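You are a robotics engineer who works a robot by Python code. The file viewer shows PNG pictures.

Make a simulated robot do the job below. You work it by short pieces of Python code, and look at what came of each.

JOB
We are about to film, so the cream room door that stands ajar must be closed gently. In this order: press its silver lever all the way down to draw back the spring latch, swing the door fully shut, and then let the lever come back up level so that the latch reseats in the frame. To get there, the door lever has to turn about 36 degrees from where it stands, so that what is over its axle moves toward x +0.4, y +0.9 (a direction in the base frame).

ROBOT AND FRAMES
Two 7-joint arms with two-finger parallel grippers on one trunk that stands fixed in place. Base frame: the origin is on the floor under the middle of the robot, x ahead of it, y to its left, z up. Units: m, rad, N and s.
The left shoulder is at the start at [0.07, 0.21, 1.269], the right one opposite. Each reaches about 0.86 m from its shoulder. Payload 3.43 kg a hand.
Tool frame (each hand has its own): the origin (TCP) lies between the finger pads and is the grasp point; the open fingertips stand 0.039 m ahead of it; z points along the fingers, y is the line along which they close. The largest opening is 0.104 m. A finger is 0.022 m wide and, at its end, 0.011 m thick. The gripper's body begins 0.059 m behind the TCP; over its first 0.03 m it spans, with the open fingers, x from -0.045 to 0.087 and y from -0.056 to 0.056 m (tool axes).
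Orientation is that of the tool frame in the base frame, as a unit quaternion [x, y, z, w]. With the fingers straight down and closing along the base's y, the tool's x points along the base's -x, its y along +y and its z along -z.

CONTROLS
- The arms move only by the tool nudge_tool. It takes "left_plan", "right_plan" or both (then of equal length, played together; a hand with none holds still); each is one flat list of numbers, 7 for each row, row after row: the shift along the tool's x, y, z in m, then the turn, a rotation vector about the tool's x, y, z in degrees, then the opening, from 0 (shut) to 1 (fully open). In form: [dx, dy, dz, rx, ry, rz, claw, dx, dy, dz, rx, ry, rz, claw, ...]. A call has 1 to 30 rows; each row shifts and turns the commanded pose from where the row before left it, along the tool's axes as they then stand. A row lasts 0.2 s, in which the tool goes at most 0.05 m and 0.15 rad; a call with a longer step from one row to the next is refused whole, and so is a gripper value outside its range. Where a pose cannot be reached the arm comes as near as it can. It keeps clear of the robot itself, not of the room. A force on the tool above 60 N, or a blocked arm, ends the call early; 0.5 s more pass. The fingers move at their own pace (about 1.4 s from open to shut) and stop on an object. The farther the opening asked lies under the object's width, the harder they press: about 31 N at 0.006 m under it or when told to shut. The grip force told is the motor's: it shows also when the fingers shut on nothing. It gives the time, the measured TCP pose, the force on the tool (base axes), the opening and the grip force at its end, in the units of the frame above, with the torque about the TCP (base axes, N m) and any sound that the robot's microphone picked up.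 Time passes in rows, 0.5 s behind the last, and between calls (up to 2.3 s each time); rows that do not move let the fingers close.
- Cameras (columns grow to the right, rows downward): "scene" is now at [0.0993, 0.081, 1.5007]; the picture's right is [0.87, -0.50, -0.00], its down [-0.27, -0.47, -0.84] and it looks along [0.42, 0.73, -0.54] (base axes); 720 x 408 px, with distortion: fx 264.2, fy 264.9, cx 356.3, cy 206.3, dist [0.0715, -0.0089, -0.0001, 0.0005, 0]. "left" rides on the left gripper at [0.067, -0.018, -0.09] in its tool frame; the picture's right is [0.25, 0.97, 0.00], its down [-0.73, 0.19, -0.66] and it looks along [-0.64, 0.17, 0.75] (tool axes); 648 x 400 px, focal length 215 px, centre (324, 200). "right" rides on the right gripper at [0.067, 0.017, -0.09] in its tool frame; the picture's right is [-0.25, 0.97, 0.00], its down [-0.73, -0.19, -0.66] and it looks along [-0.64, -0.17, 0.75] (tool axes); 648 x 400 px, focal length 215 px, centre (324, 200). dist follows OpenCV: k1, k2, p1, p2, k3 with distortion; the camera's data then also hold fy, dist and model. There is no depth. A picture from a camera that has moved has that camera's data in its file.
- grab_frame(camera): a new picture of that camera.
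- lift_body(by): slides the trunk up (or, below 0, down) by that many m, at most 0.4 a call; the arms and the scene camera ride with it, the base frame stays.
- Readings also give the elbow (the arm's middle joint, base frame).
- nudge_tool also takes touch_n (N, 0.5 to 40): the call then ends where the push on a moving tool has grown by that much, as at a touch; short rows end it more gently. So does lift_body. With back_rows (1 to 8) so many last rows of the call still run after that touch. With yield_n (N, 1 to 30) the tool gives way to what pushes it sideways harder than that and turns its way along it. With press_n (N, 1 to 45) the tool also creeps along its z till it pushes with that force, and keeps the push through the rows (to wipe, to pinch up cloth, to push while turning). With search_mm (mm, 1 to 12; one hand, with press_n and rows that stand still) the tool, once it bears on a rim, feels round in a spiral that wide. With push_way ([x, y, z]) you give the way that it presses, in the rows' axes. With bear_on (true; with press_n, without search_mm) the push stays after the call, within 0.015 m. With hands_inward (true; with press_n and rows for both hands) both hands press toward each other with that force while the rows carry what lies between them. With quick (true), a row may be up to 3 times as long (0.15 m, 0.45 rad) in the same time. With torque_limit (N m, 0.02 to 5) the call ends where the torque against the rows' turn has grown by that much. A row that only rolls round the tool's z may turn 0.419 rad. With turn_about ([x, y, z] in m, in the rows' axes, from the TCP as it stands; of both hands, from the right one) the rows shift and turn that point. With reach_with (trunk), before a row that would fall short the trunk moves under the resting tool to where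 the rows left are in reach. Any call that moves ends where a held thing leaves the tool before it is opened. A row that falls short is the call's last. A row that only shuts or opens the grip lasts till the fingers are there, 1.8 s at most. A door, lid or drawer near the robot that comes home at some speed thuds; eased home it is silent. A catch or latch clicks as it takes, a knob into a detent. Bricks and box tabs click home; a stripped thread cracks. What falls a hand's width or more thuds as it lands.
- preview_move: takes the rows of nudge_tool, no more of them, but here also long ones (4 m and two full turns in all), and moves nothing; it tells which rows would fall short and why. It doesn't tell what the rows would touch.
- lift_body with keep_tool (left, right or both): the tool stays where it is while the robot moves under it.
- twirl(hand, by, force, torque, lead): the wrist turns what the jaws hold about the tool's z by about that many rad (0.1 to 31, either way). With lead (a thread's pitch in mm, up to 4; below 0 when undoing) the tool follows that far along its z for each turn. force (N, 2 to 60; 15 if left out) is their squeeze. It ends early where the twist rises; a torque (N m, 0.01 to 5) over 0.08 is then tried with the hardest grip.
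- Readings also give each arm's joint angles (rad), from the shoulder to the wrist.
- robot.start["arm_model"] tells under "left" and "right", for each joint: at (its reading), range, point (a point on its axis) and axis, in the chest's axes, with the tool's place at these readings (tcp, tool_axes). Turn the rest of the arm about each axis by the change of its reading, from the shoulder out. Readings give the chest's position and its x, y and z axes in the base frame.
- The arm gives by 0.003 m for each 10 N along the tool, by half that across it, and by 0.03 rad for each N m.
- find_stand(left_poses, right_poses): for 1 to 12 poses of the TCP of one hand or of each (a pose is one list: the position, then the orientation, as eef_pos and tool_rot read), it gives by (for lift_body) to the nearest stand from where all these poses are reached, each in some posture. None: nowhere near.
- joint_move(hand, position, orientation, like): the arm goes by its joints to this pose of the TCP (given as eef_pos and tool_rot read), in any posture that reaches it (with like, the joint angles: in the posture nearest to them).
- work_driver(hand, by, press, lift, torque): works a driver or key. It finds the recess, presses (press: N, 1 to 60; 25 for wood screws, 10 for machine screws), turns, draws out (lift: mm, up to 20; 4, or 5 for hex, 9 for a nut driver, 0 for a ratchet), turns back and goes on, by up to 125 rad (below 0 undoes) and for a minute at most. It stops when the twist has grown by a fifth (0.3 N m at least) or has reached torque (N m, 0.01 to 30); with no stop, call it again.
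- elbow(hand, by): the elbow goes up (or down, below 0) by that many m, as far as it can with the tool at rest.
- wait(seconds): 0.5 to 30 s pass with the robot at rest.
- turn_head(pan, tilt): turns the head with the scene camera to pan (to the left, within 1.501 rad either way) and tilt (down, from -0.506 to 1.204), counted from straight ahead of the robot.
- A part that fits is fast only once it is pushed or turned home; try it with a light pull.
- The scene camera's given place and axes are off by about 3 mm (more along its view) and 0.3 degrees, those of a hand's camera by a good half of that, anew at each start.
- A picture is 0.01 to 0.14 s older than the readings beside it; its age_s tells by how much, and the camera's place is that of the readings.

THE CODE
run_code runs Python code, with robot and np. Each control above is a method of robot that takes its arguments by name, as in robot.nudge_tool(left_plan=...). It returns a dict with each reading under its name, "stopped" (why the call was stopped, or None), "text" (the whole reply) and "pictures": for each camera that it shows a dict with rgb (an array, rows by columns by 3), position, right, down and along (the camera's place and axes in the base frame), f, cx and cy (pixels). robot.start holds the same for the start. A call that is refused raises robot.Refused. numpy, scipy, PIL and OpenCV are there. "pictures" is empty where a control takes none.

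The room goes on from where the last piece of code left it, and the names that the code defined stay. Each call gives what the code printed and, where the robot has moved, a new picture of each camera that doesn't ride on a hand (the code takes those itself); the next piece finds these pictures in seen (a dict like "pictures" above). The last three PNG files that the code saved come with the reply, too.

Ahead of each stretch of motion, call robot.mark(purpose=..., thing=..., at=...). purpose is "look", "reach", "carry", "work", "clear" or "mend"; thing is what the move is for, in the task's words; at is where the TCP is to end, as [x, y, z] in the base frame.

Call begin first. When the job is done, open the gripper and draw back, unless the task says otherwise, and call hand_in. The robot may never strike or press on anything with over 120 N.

Request:
begin()

```text
The code runs in /workdir/runs/start0.
time_s: 0.0
left_eef_pos: [0.3817, 0.4852, 1.1778]
left_tool_rot: [0.0, 1.0, 0.0, -0.001]
left_force: [0.6, 0.2, -1.0]
left_ft_torque: [0.0, -0.01, -0.01]
left_gripper_width: 0.1039
left_grip_force: 0.0
left_joint angles: [-0.188, 2.229, 0.14, 1.845, -1.278, 0.588, 2.047]
left_elbow: [0.1409, 0.4868, 1.4815]
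right_eef_pos: [0.4941, 0.0387, 1.2617]
right_tool_rot: [-0.001, 1.0, -0.001, 0.001]
right_force: [-0.3, -0.5, -0.4]
right_ft_torque: [-0.01, -0.02, -0.01]
right_gripper_width: 0.1039
right_grip_force: 0.1
right_joint angles: [2.34, -0.099, -1.916, 1.244, -1.461, 0.853, 2.824]
right_elbow: [0.328, -0.144, 1.5032]
trunk travel left (down, up): [-0.764, 0.176]
chest position: [0.0044, 0.0036, 1.2686]
chest axes: [[1.0, 0.0004, -0.0033], [-0.0004, 1.0, -0.0023], [0.0033, 0.0023, 1.0]]
head pan, tilt: [1.051, 0.571]
at 0 s; pictures: scene
```

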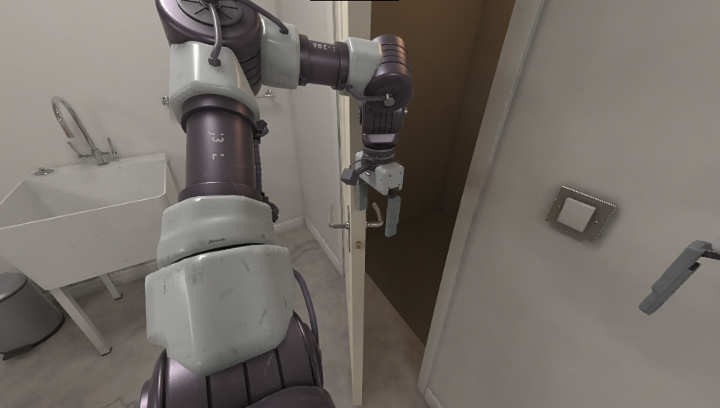

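```python
from PIL import Image
import cv2, json
print(robot.start.keys())
print(robot.start['arm_model'])
P={}
for c in ['scene','left','right']:
    r=robot.grab_frame(camera=c)
    p=r['pictures'][c]; P[c]=p
    print(c,{k:v for k,v in p.items() if k!='rgb'})
    im=Image.fromarray(p['rgb']); im.resize((im.width*2,im.height*2),Image.LANCZOS).save(f'{c}0.png')
```

```text
dict_keys(['stopped', 'text', 'time_s', 'left_eef_pos', 'left_tool_rot', 'left_force', 'left_ft_torque', 'left_gripper_width', 'left_grip_force', 'left_joint angles', 'left_elbow', 'right_eef_pos', 'right_tool_rot', 'right_force', 'right_ft_torque', 'right_gripper_width', 'right_grip_force', 'right_joint angles', 'right_elbow', 'trunk travel left (down, up)', 'chest position', 'chest axes', 'head pan, tilt', 'pictures', 'arm_model'])
{'left': {'at': [-0.18919, 2.22879, 0.1391, 1.84534, -1.27793, 0.58818, 2.04727], 'range': [[-1.15192, 2.96706], [-0.40143, 2.56563], [-2.56563, 2.56563], [0.03491, 2.51327], [-1.46608, 1.46608], [-2.00713, 2.00713], [-3.00197, 3.00197]], 'point': [[0.0658, 0.1359, 0.0008], [0.0658, 0.2066, 0.0009], [0.0778, 0.2907, 0.0652], [0.136, 0.4845, 0.2127], [0.3541, 0.4409, 0.177], [0.3737, 0.4785, 0.1143], [0.374, 0.4787, 0.0593]], 'axis': [[0.0, -1.0, -0.0023], [0.9828, 0.0004, -0.1848], [-0.113, -0.7898, -0.6028], [-0.0086, 0.6075, -0.7943], [-0.3782, -0.7373, -0.5598], [-0.8887, 0.4584, -0.0033], [-0.0057, -0.0038, 1.0]], 'slides': [False, False, False, False, False, False, False], 'tcp': [0.3748, 0.4792, -0.0852], 'tool_axes': [[-1.0, -0.0003, -0.0057], [-0.0003, 1.0, 0.0038], [0.0057, 0.0038, -1.0]]}, 'right': {'at': [2.34049, -0.09948, -1.9155, 1.24494, -1.46084, 0.85294, 2.82447], 'range': [[-1.15192, 2.96706], [-0.40143, 2.56563], [-2.56563, 2.56563], [0.03491, 2.51327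], [-1.46608, 1.46608], [-2.00713, 2.00713], [-3.00197, 3.00197]], 'point': [[0.0658, -0.1418, 0.0001], [0.0658, -0.2125, 0.0], [0.1417, -0.2021, 0.074], [0.3239, -0.1494, 0.2376], [0.4293, 0.0494, 0.2457], [0.4838, 0.0319, 0.1961], [0.4841, 0.0321, 0.1411]], 'axis': [[0.0, -1.0, -0.0023], [0.6983, 0.0017, -0.7158], [0.7122, 0.0977, 0.6951], [-0.6812, 0.3348, 0.651], [0.6206, -0.2075, 0.7562], [0.3112, 0.9503, 0.0054], [0.006, 0.0037, -1.0]], 'slides': [False, False, False, False, False, False, False], 'tcp': [0.485, 0.0326, -0.0034], 'tool_axes': [[-1.0, -0.0007, -0.006], [-0.0007, 1.0, 0.0037], [0.006, 0.0037, -1.0]]}}
scene {'position': array([0.0993, 0.081 , 1.5007]), 'right': array([ 0.8679, -0.4967, -0.0017]), 'down': array([-0.271 , -0.4707, -0.8396]), 'along': array([ 0.4162,  0.7292, -0.5432]), 'f': 264.2, 'cx': 356.3, 'cy': 206.3, 'fy': 264.9, 'dist': array([ 0.0715, -0.0089, -0.0001,  0.0005,  0.    ]), 'model': 'radial', 'age_s': 0.04}
left {'position': array([0.3159, 0.4658, 1.268 ]), 'right': array([-2.531e-01,  9.674e-01, -7.000e-04]), 'down': array([0.7309, 0.1916, 0.655 ]), 'along': array([ 0.6337,  0.1653, -0.7557]), 'f': 215.4, 'cx': 324.0, 'cy': 200.0, 'age_s': 0.039}
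right {'position': array([0.4258, 0.0571, 1.3512]), 'right': array([ 2.521e-01,  9.677e-01, -6.000e-04]), 'down': array([ 0.7304, -0.19  ,  0.6561]), 'along': array([ 0.6349, -0.1659, -0.7546]), 'f': 215.4, 'cx': 324.0, 'cy': 200.0, 'age_s': 0.034}
at 0 s; pictures: scene0.png, left0.png, right0.png
```

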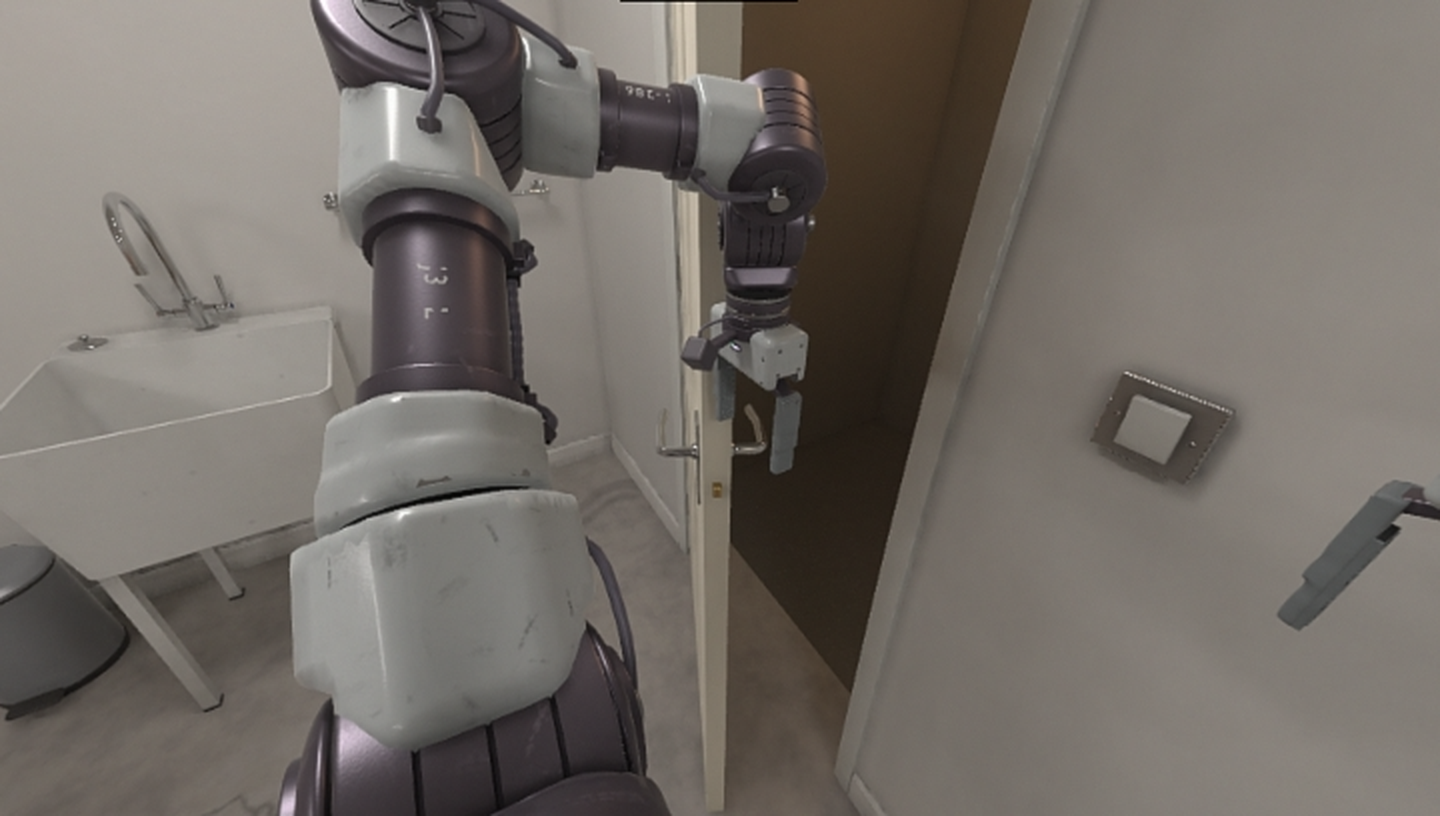

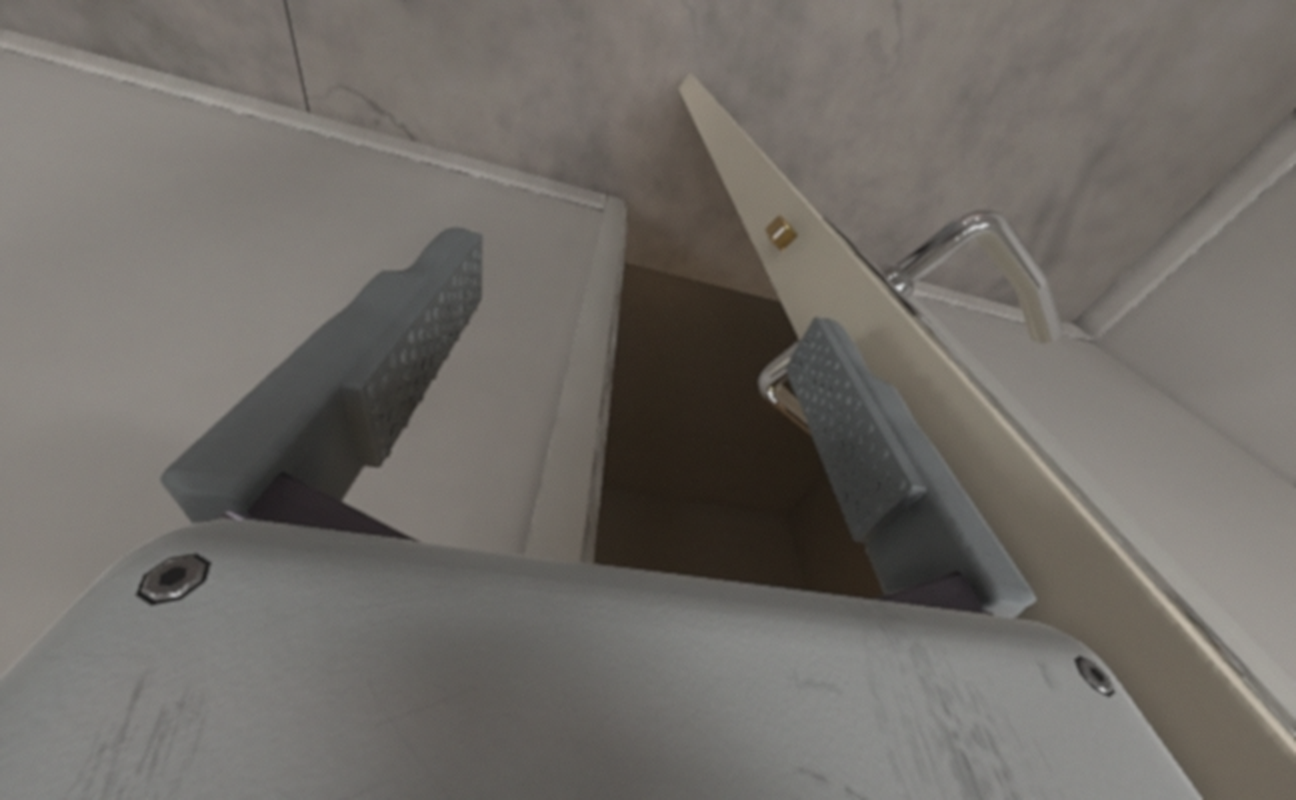

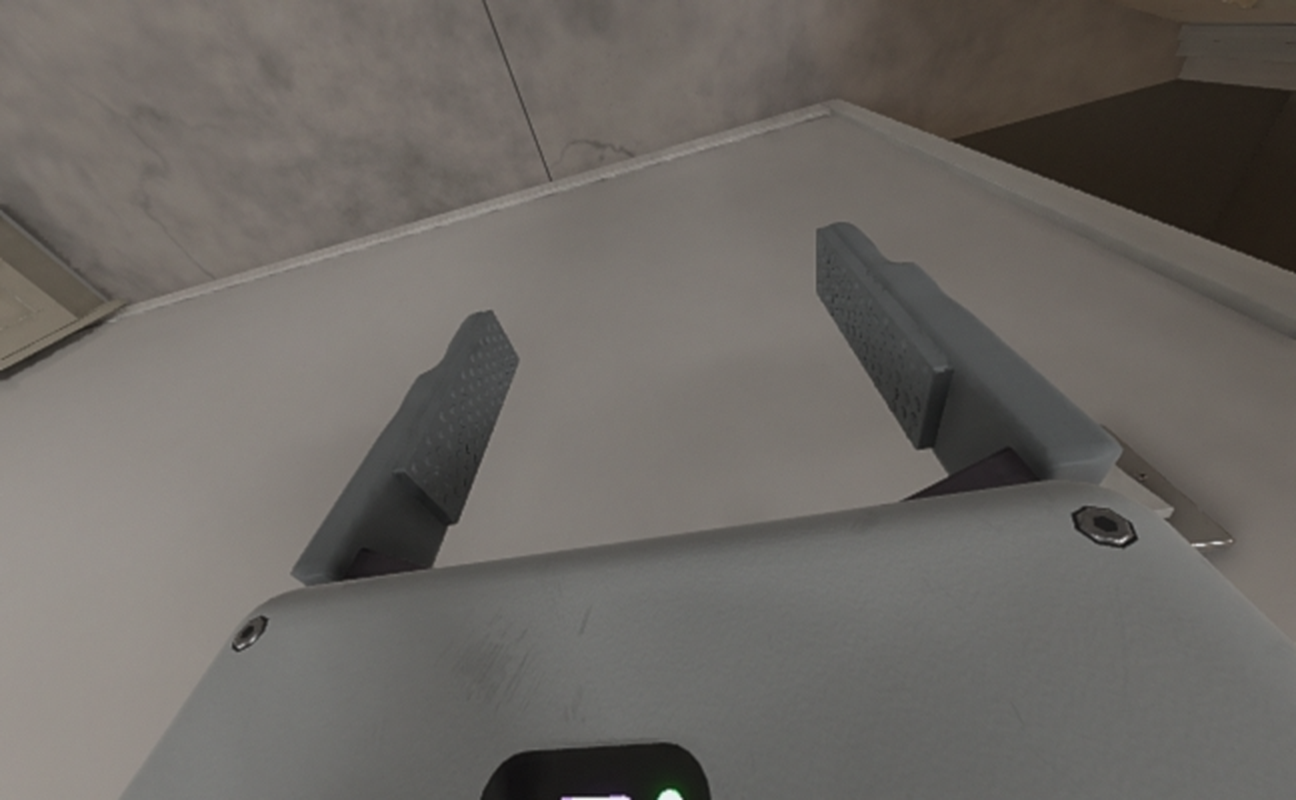

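```python
def crop(p,x0,y0,x1,y1,s,name,grid=10):
    from PIL import ImageDraw
    im=Image.fromarray(p['rgb']).crop((x0,y0,x1,y1)).resize(((x1-x0)*s,(y1-y0)*s),Image.BICUBIC)
    d=ImageDraw.Draw(im)
    for x in range((x0//grid+1)*grid,x1,grid):
        X=(x-x0+0.5)*s; d.line([(X,0),(X,8)],fill=(255,255,0)); d.text((X+2,8),str(x),fill=(255,255,0))
    for y in range((y0//grid+1)*grid,y1,grid):
        Y=(y-y0+0.5)*s; d.line([(0,Y),(8,Y)],fill=(255,255,0)); d.text((10,Y-5),str(y),fill=(255,255,0))
    im.save(name)
crop(P['scene'],315,185,400,265,12,'a.png')
crop(P['left'],360,85,550,230,6,'b.png')
```

```text
at 0 s; pictures: a.png, b.png
```

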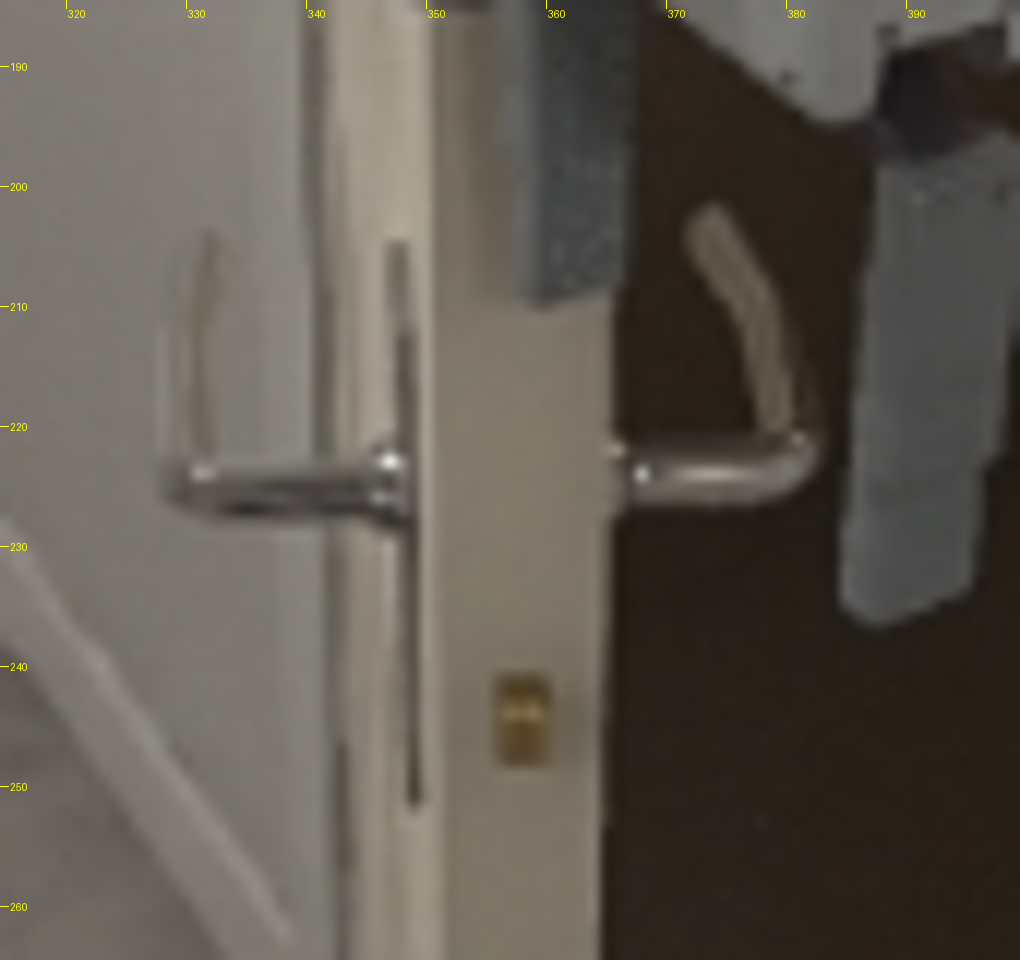

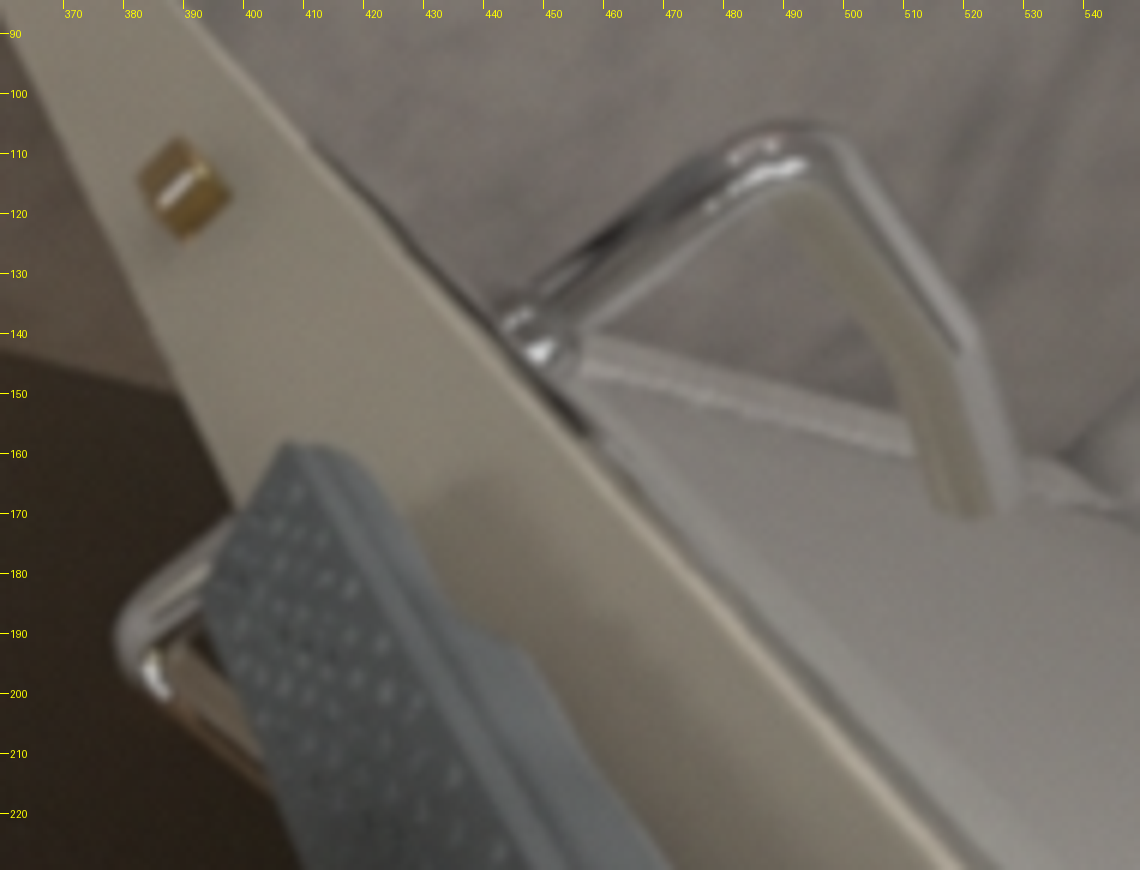

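```python
np.set_printoptions(precision=4,suppress=True)
def ray(p,u,v):
    if 'dist' in p:
        K=np.array([[p['f'],0,p['cx']],[0,p['fy'],p['cy']],[0,0,1]])
        x,y=cv2.undistortPoints(np.array([[[u,v]]],float),K,np.array(p['dist']))[0,0]
    else:
        x,y=(u-p['cx'])/p['f'],(v-p['cy'])/p['f']
    d=x*p['right']+y*p['down']+p['along']; return np.array(p['position']),d/np.linalg.norm(d)
def proj(p,X):
    d=np.array(X)-p['position']; z=d@p['along']; x=d@p['right']/z; y=d@p['down']/z
    if 'dist' in p:
        k1,k2,p1,p2,k3=p['dist']; r2=x*x+y*y; q=1+k1*r2+k2*r2*r2+k3*r2**3
        x,y=x*q+2*p1*x*y+p2*(r2+2*x*x),y*q+p1*(r2+2*y*y)+2*p2*x*y
    return np.array([p['cx']+p['f']*x,p['cy']+p.get('fy',p['f'])*y])
def tri(*rays):
    A=np.zeros((3,3));b=np.zeros(3)
    for o,d in rays:
        M=np.eye(3)-np.outer(d,d);A+=M;b+=M@o
    X=np.linalg.solve(A,b)
    return X,[round(float(np.linalg.norm(np.cross(X-o,d))),4) for o,d in rays]
def onz(r,z):
    o,d=r; return o+d*(z-o[2])/d[2]
S,L,R_=P['scene'],P['left'],P['right']
for n,s,l in [('latch',(358,244.5),(390,116)),('root',(348,225),(446,142)),('corner',(330,225),(493,111)),('bend',(330,212),(514,142)),('tip',(331.5,205),(521.5,167)),('corner2',(380.5,223),(383,192)),('door bottom',(357.5,405),(343,40))]:
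    print(n,tri(ray(S,*s),ray(L,*l)))
print('door bottom',onz(ray(S,353,405),0.01),onz(ray(S,362,405),0.01),onz(ray(L,339.5,44),0.01),onz(ray(L,346,36.5),0.01))
print('frame',onz(ray(S,418,386),0),onz(ray(L,312,100),0),onz(ray(R_,419,49),0))
print('thresh',onz(ray(S,366,272),0),onz(ray(S,424,345),0),onz(ray(L,313,131),0),onz(ray(L,389,150),0), onz(ray(R_,477,69),0),onz(ray(R_,589,39),0))
print('hinge jamb',onz(ray(R_,590,12),0),onz(ray(S,343,274),0))
print('skirt',onz(ray(S,306,226),0),onz(ray(L,0,15),0),onz(ray(L,153,56),0),onz(ray(R_,275,90),0))
crop(R_,520,0,648,70,9,'a.png')
crop(S,320,0,400,130,8,'b.png')
crop(S,320,240,460,408,6,'c.png')
```

```text
latch (array([0.3827, 0.5646, 1.012 ]), [0.002, 0.002])
root (array([0.3893, 0.6354, 1.0304]), [0.0017, 0.0017])
corner (array([0.3463, 0.6687, 1.0239]), [0.0021, 0.0021])
bend (array([0.3661, 0.7059, 1.0407]), [0.0039, 0.0039])
tip (array([0.3962, 0.7604, 1.0259]), [0.0043, 0.0043])
corner2 (array([0.4743, 0.5917, 1.0356]), [0.0014, 0.0014])
door bottom (array([0.3842, 0.5736, 0.0311]), [0.0001, 0.0001])
door bottom [0.3699 0.5912 0.01  ] [0.4069 0.57   0.01  ] [0.404  0.5641 0.01  ] [0.3692 0.5849 0.01  ]
frame [0.6943 0.5026 0.    ] [0.685  0.4927 0.    ] [0.6861 0.4954 0.    ]
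thresh [0.861  1.2703 0.    ] [0.862  0.6417 0.    ] [0.8576 0.5374 0.    ] [0.8573 1.0422 0.    ] [0.8587 0.8029 0.    ] [0.8587 1.3225 0.    ]
hinge jamb [0.7399 1.2729 0.    ] [ 0.7017  1.3391 -0.    ]
skirt [0.6729 2.0367 0.    ] [ 0.6881 -0.9343  0.    ] [ 0.6836 -0.3109  0.    ] [ 0.6795 -0.3013  0.    ]
at 0 s; pictures: a.png, b.png, c.png
```

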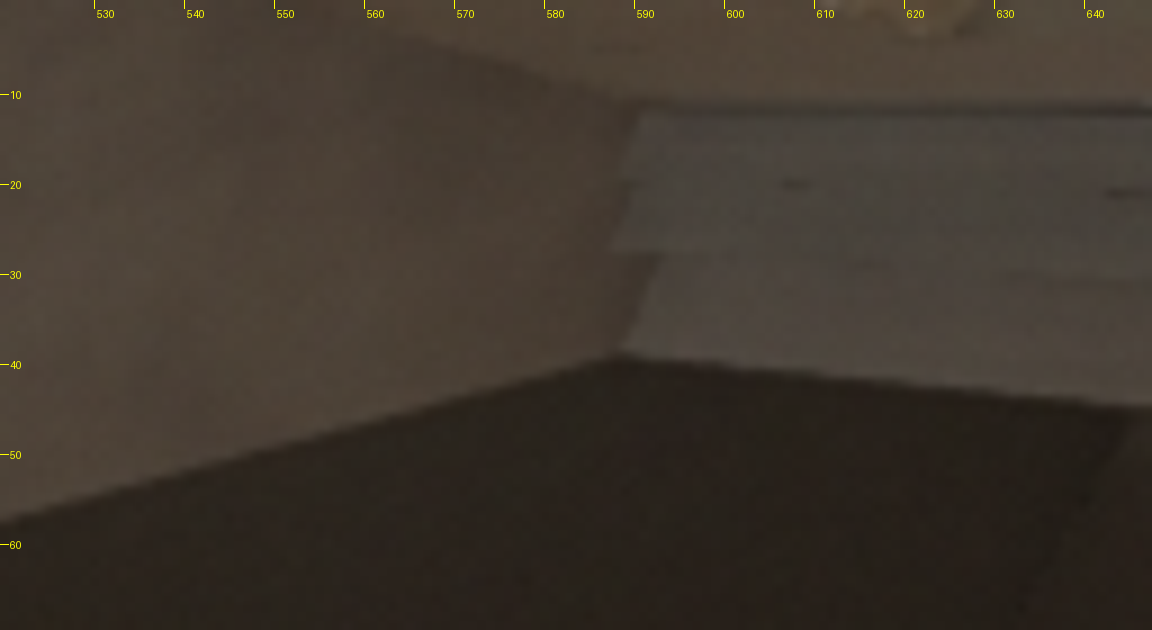

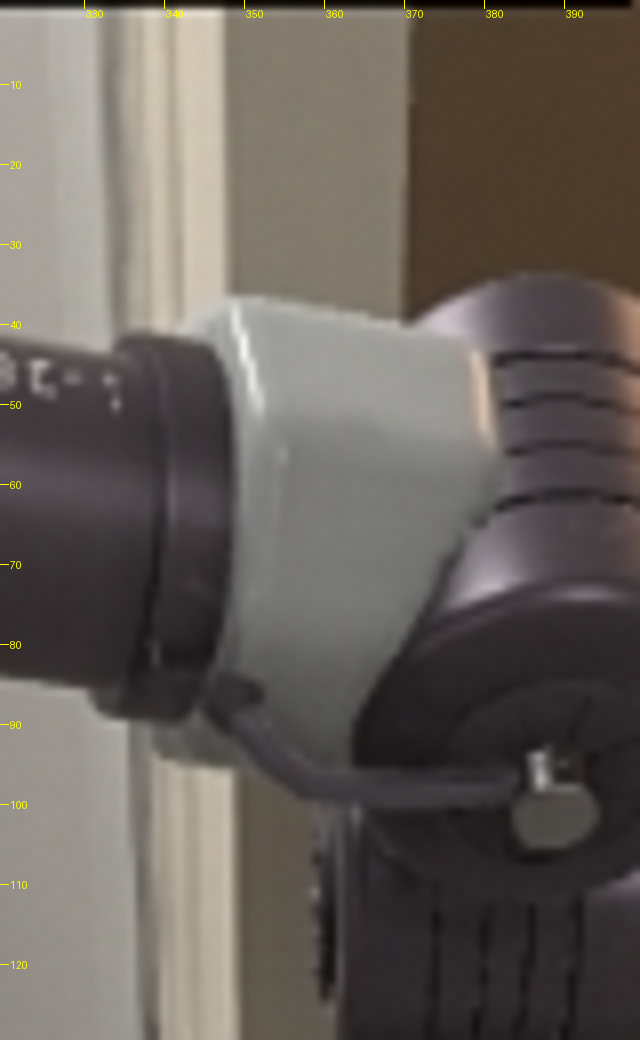

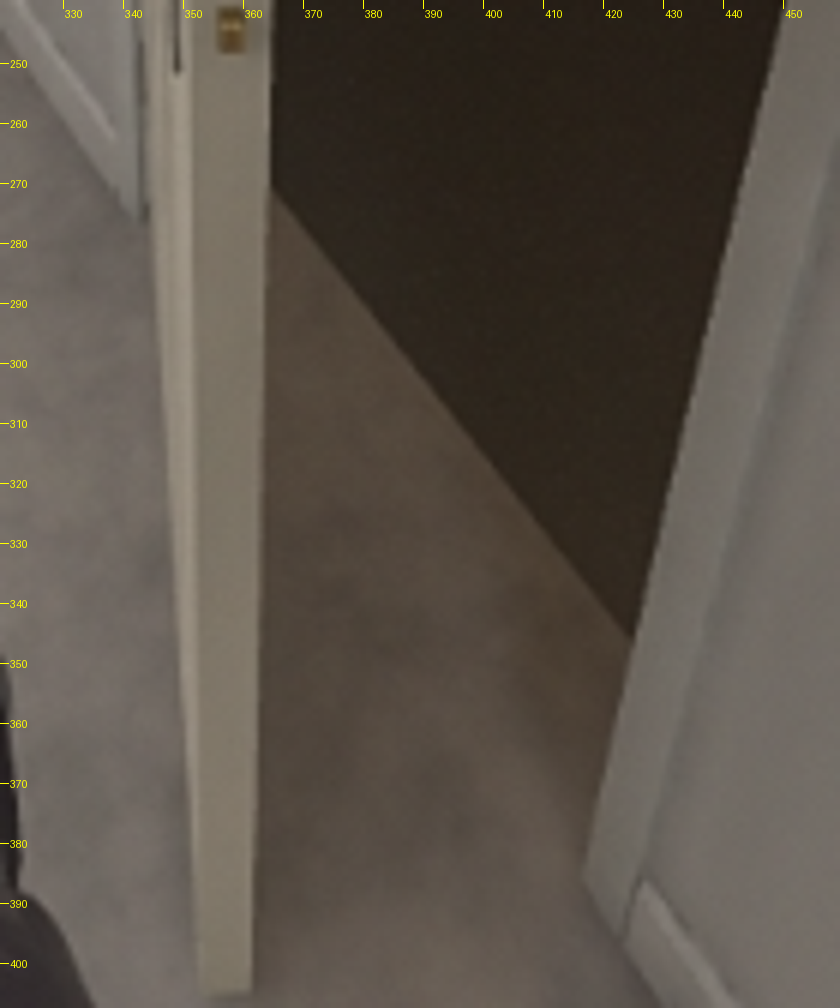

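```python
from scipy.spatial.transform import Rotation as Rot, Slerp
from scipy.optimize import least_squares
AM=robot.start['arm_model']['left']
q_at=np.array(AM['at']);PT=np.array(AM['point']);AX=np.array(AM['axis']);AX/=np.linalg.norm(AX,axis=1)[:,None];RG=np.array(AM['range'])
CP=np.array(robot.start['chest position']);CA=np.array(robot.start['chest axes']).T
def fk(q,dz=0):
    R=np.eye(3);t=np.zeros(3);pts=[]
    for i in range(7):
        pts.append(R@PT[i]+t)
        Ri=Rot.from_rotvec(AX[i]*(q[i]-q_at[i])).as_matrix()
        t=t+R@(PT[i]-Ri@PT[i]);R=R@Ri
    p=R@np.array(AM['tcp'])+t;Rt=R@np.array(AM['tool_axes']).T
    c=CP+[0,0,dz]
    return CA@p+c,CA@Rt,np.array([CA@x+c for x in pts])
q0=np.array(robot.start['left_joint angles'])
print(fk(q0))
def ik(p,R,qs,w=0.01,dz=0):
    def f(q):
        a,b,_=fk(q,dz)
        return np.r_[(a-p)*5,Rot.from_matrix(b@R.T).as_rotvec(),w*(q-qs)]
    s=least_squares(f,np.clip(qs,RG[:,0]+.021,RG[:,1]-.021),bounds=(RG[:,0]+.02,RG[:,1]-.02))
    return s.x,np.linalg.norm(s.fun[:6])
th=np.radians(24.2)
u=np.array([np.sin(th),np.cos(th),0]);n=np.array([-np.cos(th),np.sin(th),0]);Z=np.array([0,0,1.])
H=np.array([0.695,1.31,0]);root=np.array([0.391,0.640,1.028])
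def grasp(sign,lev=0,sw=0,back=0,r=0.07,out=0.06):
    z=-n;x=sign*u;y=np.cross(z,x);R=np.c_[x,y,z]
    p=root+u*r+n*(out+back)
    Q=Rot.from_rotvec(np.cross(Z,u)*np.radians(lev)).as_matrix()
    p=root+Q@(p-root);R=Q@R
    W=Rot.from_rotvec(Z*np.radians(sw)).as_matrix()
    return H+W@(p-H),W@R
rng=np.random.default_rng(0)
for sign in (1,-1):
    print('sign',sign, grasp(sign,36,24.2))
    p,R=grasp(sign)
    sols=[]
    for k in range(14):
        qs=q0 if k==0 else rng.uniform(RG[:,0],RG[:,1])
        q,e=ik(p,R,qs,0.003)
        if e<0.005: print(k,q.round(2),fk(q)[2][3].round(2))
```

```text
(array([0.3791, 0.4827, 1.1817]), array([[-1.    , -0.0002,  0.0045],
       [-0.0002,  1.    ,  0.0018],
       [-0.0045,  0.0018, -1.    ]]), array([[0.0701, 0.1395, 1.2689],
       [0.0701, 0.2102, 1.2688],
       [0.0822, 0.2945, 1.3329],
       [0.1407, 0.4886, 1.4799],
       [0.3587, 0.4449, 1.444 ],
       [0.3782, 0.4824, 1.3812],
       [0.3785, 0.4825, 1.3262]]))
sign 1 (array([0.6324, 0.6309, 0.9869]), array([[-0.    , -0.    ,  1.    ],
       [ 0.809 ,  0.5878,  0.    ],
       [-0.5878,  0.809 ,  0.    ]]))
0 [ 0.13  1.2  -0.28  0.27  0.05  1.64 -0.34] [0.12 0.54 1.14]
1 [ 0.32  1.17 -0.45  0.1   0.07  1.73 -0.32] [0.14 0.53 1.13]
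5 [ 0.17  1.21 -0.32  0.26 -0.08  1.65 -0.46] [0.12 0.54 1.14]
6 [ 0.13  1.21 -0.28  0.28 -0.03  1.64 -0.41] [0.12 0.54 1.14]
7 [ 0.23  1.21 -0.38  0.21 -0.14  1.68 -0.52] [0.13 0.54 1.14]
13 [ 0.14  1.2  -0.28  0.27  0.08  1.64 -0.31] [0.12 0.54 1.14]
sign -1 (array([0.6324, 0.6309, 0.9869]), array([[ 0.    ,  0.    ,  1.    ],
       [-0.809 , -0.5878,  0.    ],
       [ 0.5878, -0.809 ,  0.    ]]))
0 [ 0.17  1.21 -0.32  0.26 -0.09  1.65  2.67] [0.12 0.54 1.14]
4 [ 0.66  1.07  2.39  0.28 -0.03 -1.94 -0.36] [0.15 0.53 1.14]
9 [ 0.63  1.08  2.44  0.25 -0.1  -1.93 -0.3 ] [0.14 0.53 1.13]
10 [ 0.6   1.12  2.39  0.17  0.13 -1.88 -0.51] [0.13 0.54 1.14]
11 [ 0.13  1.21 -0.28  0.28 -0.03  1.64  2.73] [0.12 0.54 1.14]
at 0 s; pictures: none, as the robot has not moved
```

```python
from scipy.interpolate import CubicSpline
def pose(r): return np.array(r['left_eef_pos']),Rot.from_quat(r['left_tool_rot']).as_matrix()
def rows(p,R,poses,claws):
    out=[]
    if np.isscalar(claws): claws=[claws]*len(poses)
    for (a,B),c in zip(poses,claws):
        out+=list(R.T@(a-p))+list(Rot.from_matrix(R.T@B).as_rotvec(degrees=True))+[c];p,R=a,B
    return [float(x) for x in out]
def Rz(d): return Rot.from_euler('z',d,degrees=True).as_matrix()
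print('sink leg',onz(ray(S,105,353),0),onz(ray(S,118,298),0),'bin',onz(ray(S,30,350),0))
pg,Rg0=grasp(1); Rg=Rz(20)@Rg0
ppre=pg-0.115*Rg[:,2]
p0,R0=pose(robot.start)
N=20
def bez(P_,t):
    P_=[np.array(x,float) for x in P_]
    while len(P_)>1: P_=[a*(1-t)+b*t for a,b in zip(P_[:-1],P_[1:])]
    return P_[0]
def ease(N,k=3):
    v=np.minimum(1,np.minimum((np.arange(N)+1)/(k+1),(N-np.arange(N))/(k+1)));return np.cumsum(v)/v.sum()
sl=Slerp([0,1],Rot.from_matrix([R0,Rg]))
path=[(bez([p0,[0.24,0.48,1.16],[0.18,0.70,1.04],ppre],t),sl(min(t,1)).as_matrix()) for t in ease(N)]
def segd(X,a,b):
    t=np.clip((X-a)@(b-a)/((b-a)@(b-a)),0,1);return np.linalg.norm(X-a-t*(b-a))
E=np.array([0.387,0.577]);Hh=np.array([0.713,1.30])
hp=[np.array(x) for x in [(0,.063,.039),(0,-.063,.039),(.087,.056,-.06),(.087,-.056,-.06),(-.045,.056,-.06),(-.045,-.056,-.06)]]
q=q0.copy()
for p,R in path:
    q,e=ik(p,R,q,0.02);pts=fk(q)[2]
    dh=min(segd((p+R@h)[:2],E,Hh)-.02 for h in hp); dl=min(segd(p+R@h,np.array([.343,.665,1.028]),np.array([.39,.76,1.028])) for h in hp)
    print(p.round(3),q.round(2),round(e,4),'elb',pts[3].round(2),'hand %.3f lever %.3f arm %.3f'%(dh,dl,min(segd(x[:2],E,Hh)-.02 for x in pts[3:])))
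for lev,sw in [(0,0),(18,0),(36,0),(36,8),(36,16),(36,24.2),(18,24.2),(0,24.2)]:
    p,R=grasp(1,lev,sw);R=R@Rg0.T@Rg
    q,e=ik(p,R,q,0.02);print(lev,sw,q.round(2),round(e,4),fk(q)[2][3].round(2))
plan=rows(p0,R0,path,list(np.linspace(1,0.6,N)))
print(robot.preview_move(left_plan=plan)['text'])
```

```text
sink leg [-0.6679  1.5049  0.    ] [-0.6653  1.9161  0.    ] bin [-1.0027  1.7358  0.    ]
[0.376 0.485 1.177] [-0.17  2.21  0.13  1.87 -1.28  0.55  2.04] 0.0 elb [0.14 0.49 1.48] hand 0.010 lever 0.164 arm 0.075
[0.363 0.486 1.175] [-0.08  2.18  0.09  1.96 -1.29  0.48  2.04] 0.0001 elb [0.12 0.5  1.47] hand 0.012 lever 0.162 arm 0.083
[0.346 0.489 1.171] [ 0.06  2.13  0.02  2.08 -1.31  0.38  2.03] 0.0002 elb [0.09 0.51 1.46] hand 0.017 lever 0.157 arm 0.097
[0.325 0.496 1.164] [ 0.28  2.08 -0.13  2.21 -1.32  0.26  1.99] 0.0003 elb [0.05 0.52 1.44] hand 0.026 lever 0.150 arm 0.117
[0.305 0.507 1.156] [ 0.51  2.09 -0.35  2.31 -1.28  0.14  1.91] 0.0004 elb [0.01 0.52 1.43] hand 0.037 lever 0.142 arm 0.137
[0.287 0.521 1.146] [ 0.73  2.14 -0.6   2.38 -1.18  0.02  1.77] 0.0005 elb [-0.03  0.52  1.42] hand 0.049 lever 0.133 arm 0.158
[0.271 0.537 1.136] [ 0.92  2.2  -0.86  2.41 -1.06 -0.1   1.57] 0.0005 elb [-0.07  0.51  1.4 ] hand 0.063 lever 0.125 arm 0.177
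[0.258 0.555 1.124] [ 1.1   2.27 -1.11  2.41 -0.92 -0.18  1.31] 0.0005 elb [-0.11  0.5   1.38] hand 0.076 lever 0.117 arm 0.196
[0.246 0.575 1.113] [ 1.27  2.34 -1.33  2.36 -0.78 -0.21  1.02] 0.0005 elb [-0.14  0.48  1.34] hand 0.090 lever 0.111 arm 0.214
[0.236 0.595 1.101] [ 1.42  2.41 -1.51  2.29 -0.65 -0.18  0.73] 0.0004 elb [-0.17  0.47  1.31] hand 0.102 lever 0.107 arm 0.231
[0.229 0.616 1.089] [ 1.55  2.46 -1.65  2.2  -0.54 -0.11  0.46] 0.0003 elb [-0.19  0.46  1.27] hand 0.113 lever 0.105 arm 0.247
[0.224 0.637 1.077] [ 1.65  2.49 -1.76  2.08 -0.45  0.01  0.24] 0.0003 elb [-0.19  0.45  1.24] hand 0.123 lever 0.105 arm 0.262
[0.221 0.657 1.066] [ 1.72  2.49 -1.85  1.96 -0.37  0.15  0.06] 0.0002 elb [-0.19  0.45  1.22] hand 0.131 lever 0.106 arm 0.275
[0.221 0.677 1.056] [ 1.79  2.48 -1.92  1.82 -0.3   0.31 -0.09] 0.0002 elb [-0.18  0.45  1.2 ] hand 0.137 lever 0.108 arm 0.287
[0.223 0.694 1.047] [ 1.86  2.44 -1.99  1.67 -0.25  0.48 -0.21] 0.0002 elb [-0.17  0.46  1.18] hand 0.141 lever 0.109 arm 0.296
[0.228 0.71  1.04 ] [ 1.94  2.39 -2.06  1.51 -0.2   0.65 -0.3 ] 0.0002 elb [-0.15  0.47  1.17] hand 0.142 lever 0.109 arm 0.303
[0.235 0.723 1.034] [ 2.02  2.33 -2.13  1.34 -0.16  0.82 -0.39] 0.0003 elb [-0.13  0.49  1.16] hand 0.141 lever 0.107 arm 0.308
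[0.242 0.731 1.03 ] [ 2.09  2.28 -2.2   1.21 -0.13  0.95 -0.44] 0.0002 elb [-0.1   0.5   1.15] hand 0.138 lever 0.104 arm 0.308
[0.247 0.735 1.029] [ 2.15  2.24 -2.25  1.12 -0.11  1.04 -0.48] 0.0002 elb [-0.09  0.5   1.14] hand 0.135 lever 0.102 arm 0.307
[0.25  0.737 1.028] [ 2.18  2.23 -2.27  1.08 -0.1   1.08 -0.49] 0.0001 elb [-0.08  0.51  1.14] hand 0.134 lever 0.101 arm 0.306
0 0 [ 2.46  2.11 -2.48  1.08 -0.12  0.88 -0.51] 0.0002 [-0.02  0.52  1.13]
18 0 [ 2.45  2.09 -2.47  1.07 -0.26  0.85 -0.3 ] 0.0001 [-0.01  0.53  1.13]
36 0 [ 2.44  2.06 -2.47  1.05 -0.41  0.84 -0.1 ] 0.0001 [-0.01  0.53  1.14]
36 8 [ 2.68  2.16 -2.55  1.31 -0.4   0.39 -0.08] 0.0004 [0.01 0.51 1.09]
36 16 [ 2.95  2.33 -2.55  1.47 -0.51 -0.03 -0.19] 0.169 [0.05 0.48 1.04]
36 24.2 [ 2.95  2.35 -2.55  1.6  -0.49 -0.18 -0.12] 0.632 [0.05 0.47 1.03]
18 24.2 [ 2.95  2.34 -2.55  1.6  -0.43 -0.16 -0.41] 0.6277 [0.05 0.48 1.03]
0 24.2 [ 2.95  2.33 -2.55  1.6  -0.38 -0.13 -0.71] 0.6227 [0.05 0.48 1.04]
every row is in reach
at 0 s; pictures: scene
```

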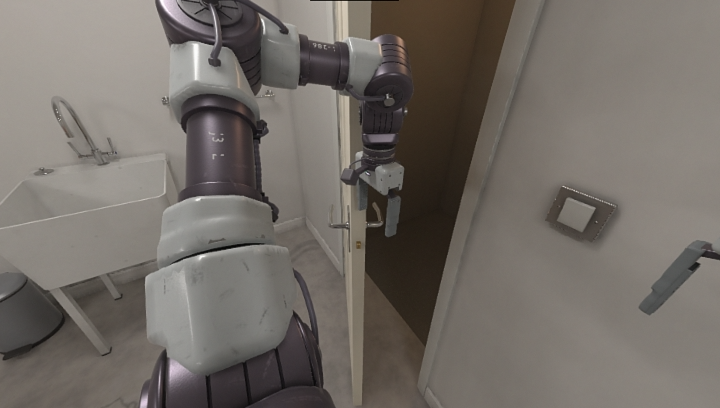

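```python
def job(lev,sw,Rg=Rg):
    p,R=grasp(1,lev,sw);return p,R@Rg0.T@Rg
full=path[1::2]+[job(*a) for a in [(0,0),(18,0),(36,0),(36,6),(36,12),(36,18),(36,24.2),(18,24.2),(0,24.2)]]
p,R=full[-1];full.append((p-0.1*R[:,2],R))
r=robot.preview_move(left_plan=rows(p0,R0,full,0.5));print({k:v for k,v in r.items() if k!='pictures'})
for qs in ([0.1,1.4,-0.2,1.0,0,1.0,-0.4],[0.0,1.7,-0.5,1.0,0,1.0,-0.4],[0.8,1.2,-0.9,1.0,0,1.0,-0.4]):
    q=np.array(qs);print()
    for p,R in full[9:]:
        q,e=ik(p,R,q,0.02);print(q.round(2),round(e,4),fk(q)[2][3].round(2))
```

```text
{'stopped': None, 'text': 'left hand would fall short: row 16, 17, 18, 19, 20 (row 16: joint 1, 3 at its end (1 is at the shoulder); short by 0.059 m and 0.087 rad; another posture of the arm reaches the last pose; with reach_with the robot looks for a place from which the rows are in reach)', 'left hand would fall short': 'row 16, 17, 18, 19, 20 (row 16: joint 1, 3 at its end (1 is at the shoulder); short by 0.059 m and 0.087 rad; another posture of the arm reaches the last pose; with reach_with the robot looks for a place from which the rows are in reach)'}

[-1.    0.95  0.72  1.07  0.26  1.08 -0.23] 0.0012 [-0.08  0.51  1.15]
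[-0.74  1.08  0.52  1.08  0.2   0.88 -0.28] 0.0002 [-0.01  0.53  1.14]
[-0.78  1.1   0.54  1.08  0.05  0.86 -0.08] 0.0001 [-0.01  0.53  1.15]
[-0.8   1.12  0.56  1.08 -0.09  0.86  0.13] 0.0001 [-0.01  0.54  1.15]
[-0.68  1.1   0.49  1.29 -0.08  0.52  0.14] 0.0003 [-0.    0.53  1.14]
[-0.42  1.09  0.3   1.37 -0.08  0.24  0.12] 0.0003 [0.03 0.53 1.11]
[-0.07  1.01  0.1   1.34 -0.12  0.01  0.04] 0.0003 [0.09 0.51 1.08]
[ 0.28  0.89 -0.07  1.19 -0.12 -0.14 -0.09] 0.0003 [0.16 0.48 1.06]
[ 0.28  0.91 -0.15  1.19  0.05 -0.12 -0.35] 0.0002 [0.16 0.49 1.06]
[ 0.29  0.93 -0.24  1.18  0.2  -0.07 -0.6 ] 0.0002 [0.16 0.49 1.07]
[-0.21  1.01 -0.01  1.61  0.37 -0.22 -0.57] 0.0005 [0.06 0.51 1.08]

[-0.1   1.28 -0.15  0.08 -1.45  1.8  -1.76] 0.0062 [0.09 0.55 1.16]
[ 0.27  1.24  0.22  0.05 -1.45  1.07 -1.75] 0.0053 [0.13 0.55 1.17]
[ 0.26  1.24  0.25  0.05 -1.45  0.94 -1.46] 0.0046 [0.13 0.55 1.17]
[ 0.3   1.24  0.09  0.05 -1.45  0.96 -1.15] 0.0046 [0.13 0.55 1.17]
[ 0.34  1.11  0.9   0.05 -1.45  0.15 -1.3 ] 0.1214 [0.13 0.54 1.15]
[ 0.51  1.    1.04  0.05 -1.32 -0.08 -1.39] 0.2177 [0.17 0.52 1.13]
[ 0.68  0.89  0.94  0.05 -1.12 -0.06 -1.42] 0.2665 [0.21 0.5  1.12]
[ 0.83  0.76  0.91  0.05 -0.84 -0.04 -1.5 ] 0.2519 [0.26 0.47 1.12]
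[ 0.82  0.74  1.11  0.05 -0.86 -0.04 -1.97] 0.2469 [0.26 0.47 1.11]
[ 0.81  0.72  1.28  0.05 -0.91 -0.04 -2.4 ] 0.2299 [0.26 0.47 1.1 ]
[ 0.58  0.75  1.49  0.05 -1.28 -0.08 -2.41] 0.4441 [0.2  0.48 1.07]

[-0.05  1.28 -0.26  0.05 -1.45  1.86 -1.76] 0.0046 [0.09 0.55 1.16]
[ 0.27  1.24  0.21  0.05 -1.44  1.07 -1.75] 0.0057 [0.13 0.55 1.17]
[ 0.26  1.24  0.25  0.05 -1.45  0.94 -1.46] 0.0046 [0.13 0.55 1.17]
[ 0.3   1.24  0.09  0.05 -1.45  0.96 -1.15] 0.0046 [0.13 0.55 1.17]
[ 0.34  1.11  0.9   0.05 -1.45  0.15 -1.3 ] 0.1214 [0.13 0.54 1.15]
[ 0.51  1.    1.04  0.05 -1.32 -0.08 -1.39] 0.2177 [0.17 0.52 1.13]
[ 0.68  0.89  0.94  0.05 -1.12 -0.06 -1.42] 0.2665 [0.21 0.5  1.12]
[ 0.83  0.76  0.91  0.05 -0.84 -0.04 -1.5 ] 0.2519 [0.26 0.47 1.12]
[ 0.82  0.74  1.11  0.05 -0.86 -0.04 -1.97] 0.2469 [0.26 0.47 1.11]
[ 0.81  0.72  1.28  0.05 -0.91 -0.04 -2.4 ] 0.2299 [0.26 0.47 1.1 ]
[ 0.58  0.75  1.49  0.05 -1.28 -0.08 -2.41] 0.4441 [0.2  0.48 1.07]
at 0 s; pictures: scene
```

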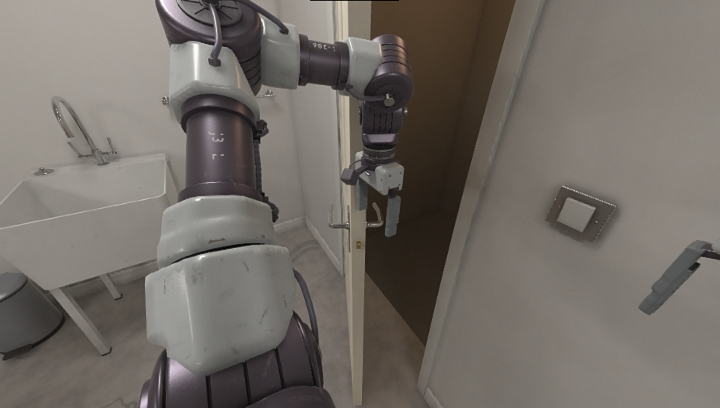

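```python
def clear(p,R):
    dh=min(segd((p+R@h)[:2],E,Hh)-.02 for h in hp); dl=min(segd(p+R@h,np.array([.343,.665,1.028]),np.array([.39,.76,1.028])) for h in hp)
    return dh,dl
for yaw in (10,15,20):
    Rg_=Rz(yaw)@Rg0; pp=pg-0.10*Rg_[:,2]
    qe,e=ik(pp,Rg_,np.array([-0.5,1.1,0.2,0.9,0.0,1.2,-0.3]),0.01)
    print('yaw',yaw,qe.round(2),e)
    pa=[]
    for t in np.linspace(0,1,11)[1:]:
        p,R,pts=fk(q0+(qe-q0)*t);pa.append((p,R));print(p.round(3),R[:,2].round(2),pts[3].round(2),np.round(clear(p,R),3))
    tail=[job(*a,Rg=Rg_) for a in [(0,0),(18,0),(36,0),(36,6),(36,12),(36,18),(36,24.2),(18,24.2),(0,24.2)]]
    print(robot.preview_move(left_plan=rows(p0,R0,pa+tail,0.5))['text'])
```

```text
yaw 10 [-0.7   1.11  0.52  0.65  0.11  1.44 -0.3 ] 4.4961008306829554e-05
[0.42  0.469 1.167] [ 0.12 -0.23 -0.97] [0.14 0.51 1.45] [0.032 0.195]
[0.455 0.468 1.161] [ 0.25 -0.42 -0.87] [0.14 0.53 1.41] [-0.01   0.173]
[0.482 0.48  1.16 ] [ 0.38 -0.56 -0.74] [0.14 0.54 1.37] [0.02  0.162]
[0.498 0.507 1.158] [ 0.51 -0.64 -0.58] [0.13 0.56 1.33] [0.014 0.163]
[0.5   0.546 1.152] [ 0.62 -0.66 -0.42] [0.11 0.56 1.3 ] [-0.007  0.118]
[0.486 0.593 1.14 ] [ 0.73 -0.63 -0.28] [0.1  0.57 1.26] [-0.018  0.08 ]
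[0.456 0.643 1.121] [ 0.81 -0.56 -0.16] [0.08 0.56 1.23] [-0.011  0.038]
[0.408 0.689 1.094] [ 0.88 -0.47 -0.07] [0.05 0.56 1.19] [-0.014  0.03 ]
[0.345 0.727 1.062] [ 0.93 -0.36 -0.02] [0.03 0.55 1.17] [0.042 0.03 ]
[0.268 0.753 1.028] [ 0.97 -0.25  0.  ] [-0.    0.53  1.14] [0.122 0.093]
every row is in reach
yaw 15 [-0.88  1.03  0.66  0.9   0.18  1.23 -0.27] 0.00014417116375008759
[0.419 0.463 1.159] [ 0.11 -0.22 -0.97] [0.15 0.51 1.44] [0.033 0.196]
[0.454 0.455 1.145] [ 0.23 -0.42 -0.88] [0.15 0.53 1.4 ] [0.    0.169]
[0.48  0.46  1.137] [ 0.35 -0.56 -0.75] [0.14 0.55 1.36] [0.029 0.16 ]
[0.497 0.48  1.131] [ 0.48 -0.64 -0.6 ] [0.13 0.56 1.32] [0.038 0.164]
[0.501 0.514 1.123] [ 0.6  -0.66 -0.44] [0.11 0.56 1.28] [0.008 0.13 ]
[0.49  0.559 1.111] [ 0.72 -0.63 -0.3 ] [0.09 0.57 1.25] [-0.007  0.093]
[0.461 0.611 1.094] [ 0.82 -0.55 -0.17] [0.06 0.56 1.21] [-0.013  0.061]
[0.414 0.662 1.073] [ 0.9  -0.44 -0.08] [0.03 0.55 1.18] [0.003 0.045]
[0.348 0.709 1.05 ] [ 0.95 -0.3  -0.03] [-0.01  0.54  1.16] [0.03  0.046]
[0.266 0.744 1.028] [ 0.99 -0.16  0.  ] [-0.04  0.52  1.14] [0.121 0.092]
every row is in reach
yaw 20 [-0.98  0.96  0.74  1.08  0.19  1.05 -0.29] 0.00019216697709457904
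[0.418 0.46  1.153] [ 0.11 -0.22 -0.97] [0.15 0.51 1.44] [0.034 0.196]
[0.451 0.447 1.133] [ 0.22 -0.41 -0.89] [0.15 0.53 1.4 ] [0.006 0.166]
[0.476 0.447 1.121] [ 0.34 -0.56 -0.76] [0.14 0.55 1.35] [0.033 0.16 ]
[0.493 0.462 1.111] [ 0.46 -0.64 -0.61] [0.13 0.56 1.31] [0.053 0.165]
[0.498 0.492 1.102] [ 0.59 -0.66 -0.46] [0.1  0.56 1.27] [0.023 0.142]
[0.489 0.535 1.09 ] [ 0.72 -0.62 -0.31] [0.08 0.56 1.23] [0.    0.109]
[0.462 0.587 1.075] [ 0.83 -0.53 -0.19] [0.04 0.56 1.2 ] [-0.008  0.077]
[0.415 0.641 1.058] [ 0.91 -0.4  -0.1 ] [0.01 0.55 1.18] [0.013 0.035]
[0.349 0.693 1.041] [ 0.97 -0.24 -0.04] [-0.03  0.53  1.16] [0.023 0.059]
[0.265 0.736 1.028] [ 1.   -0.07  0.  ] [-0.07  0.51  1.14] [0.12 0.09]
every row is in reach
at 0 s; pictures: scene
```

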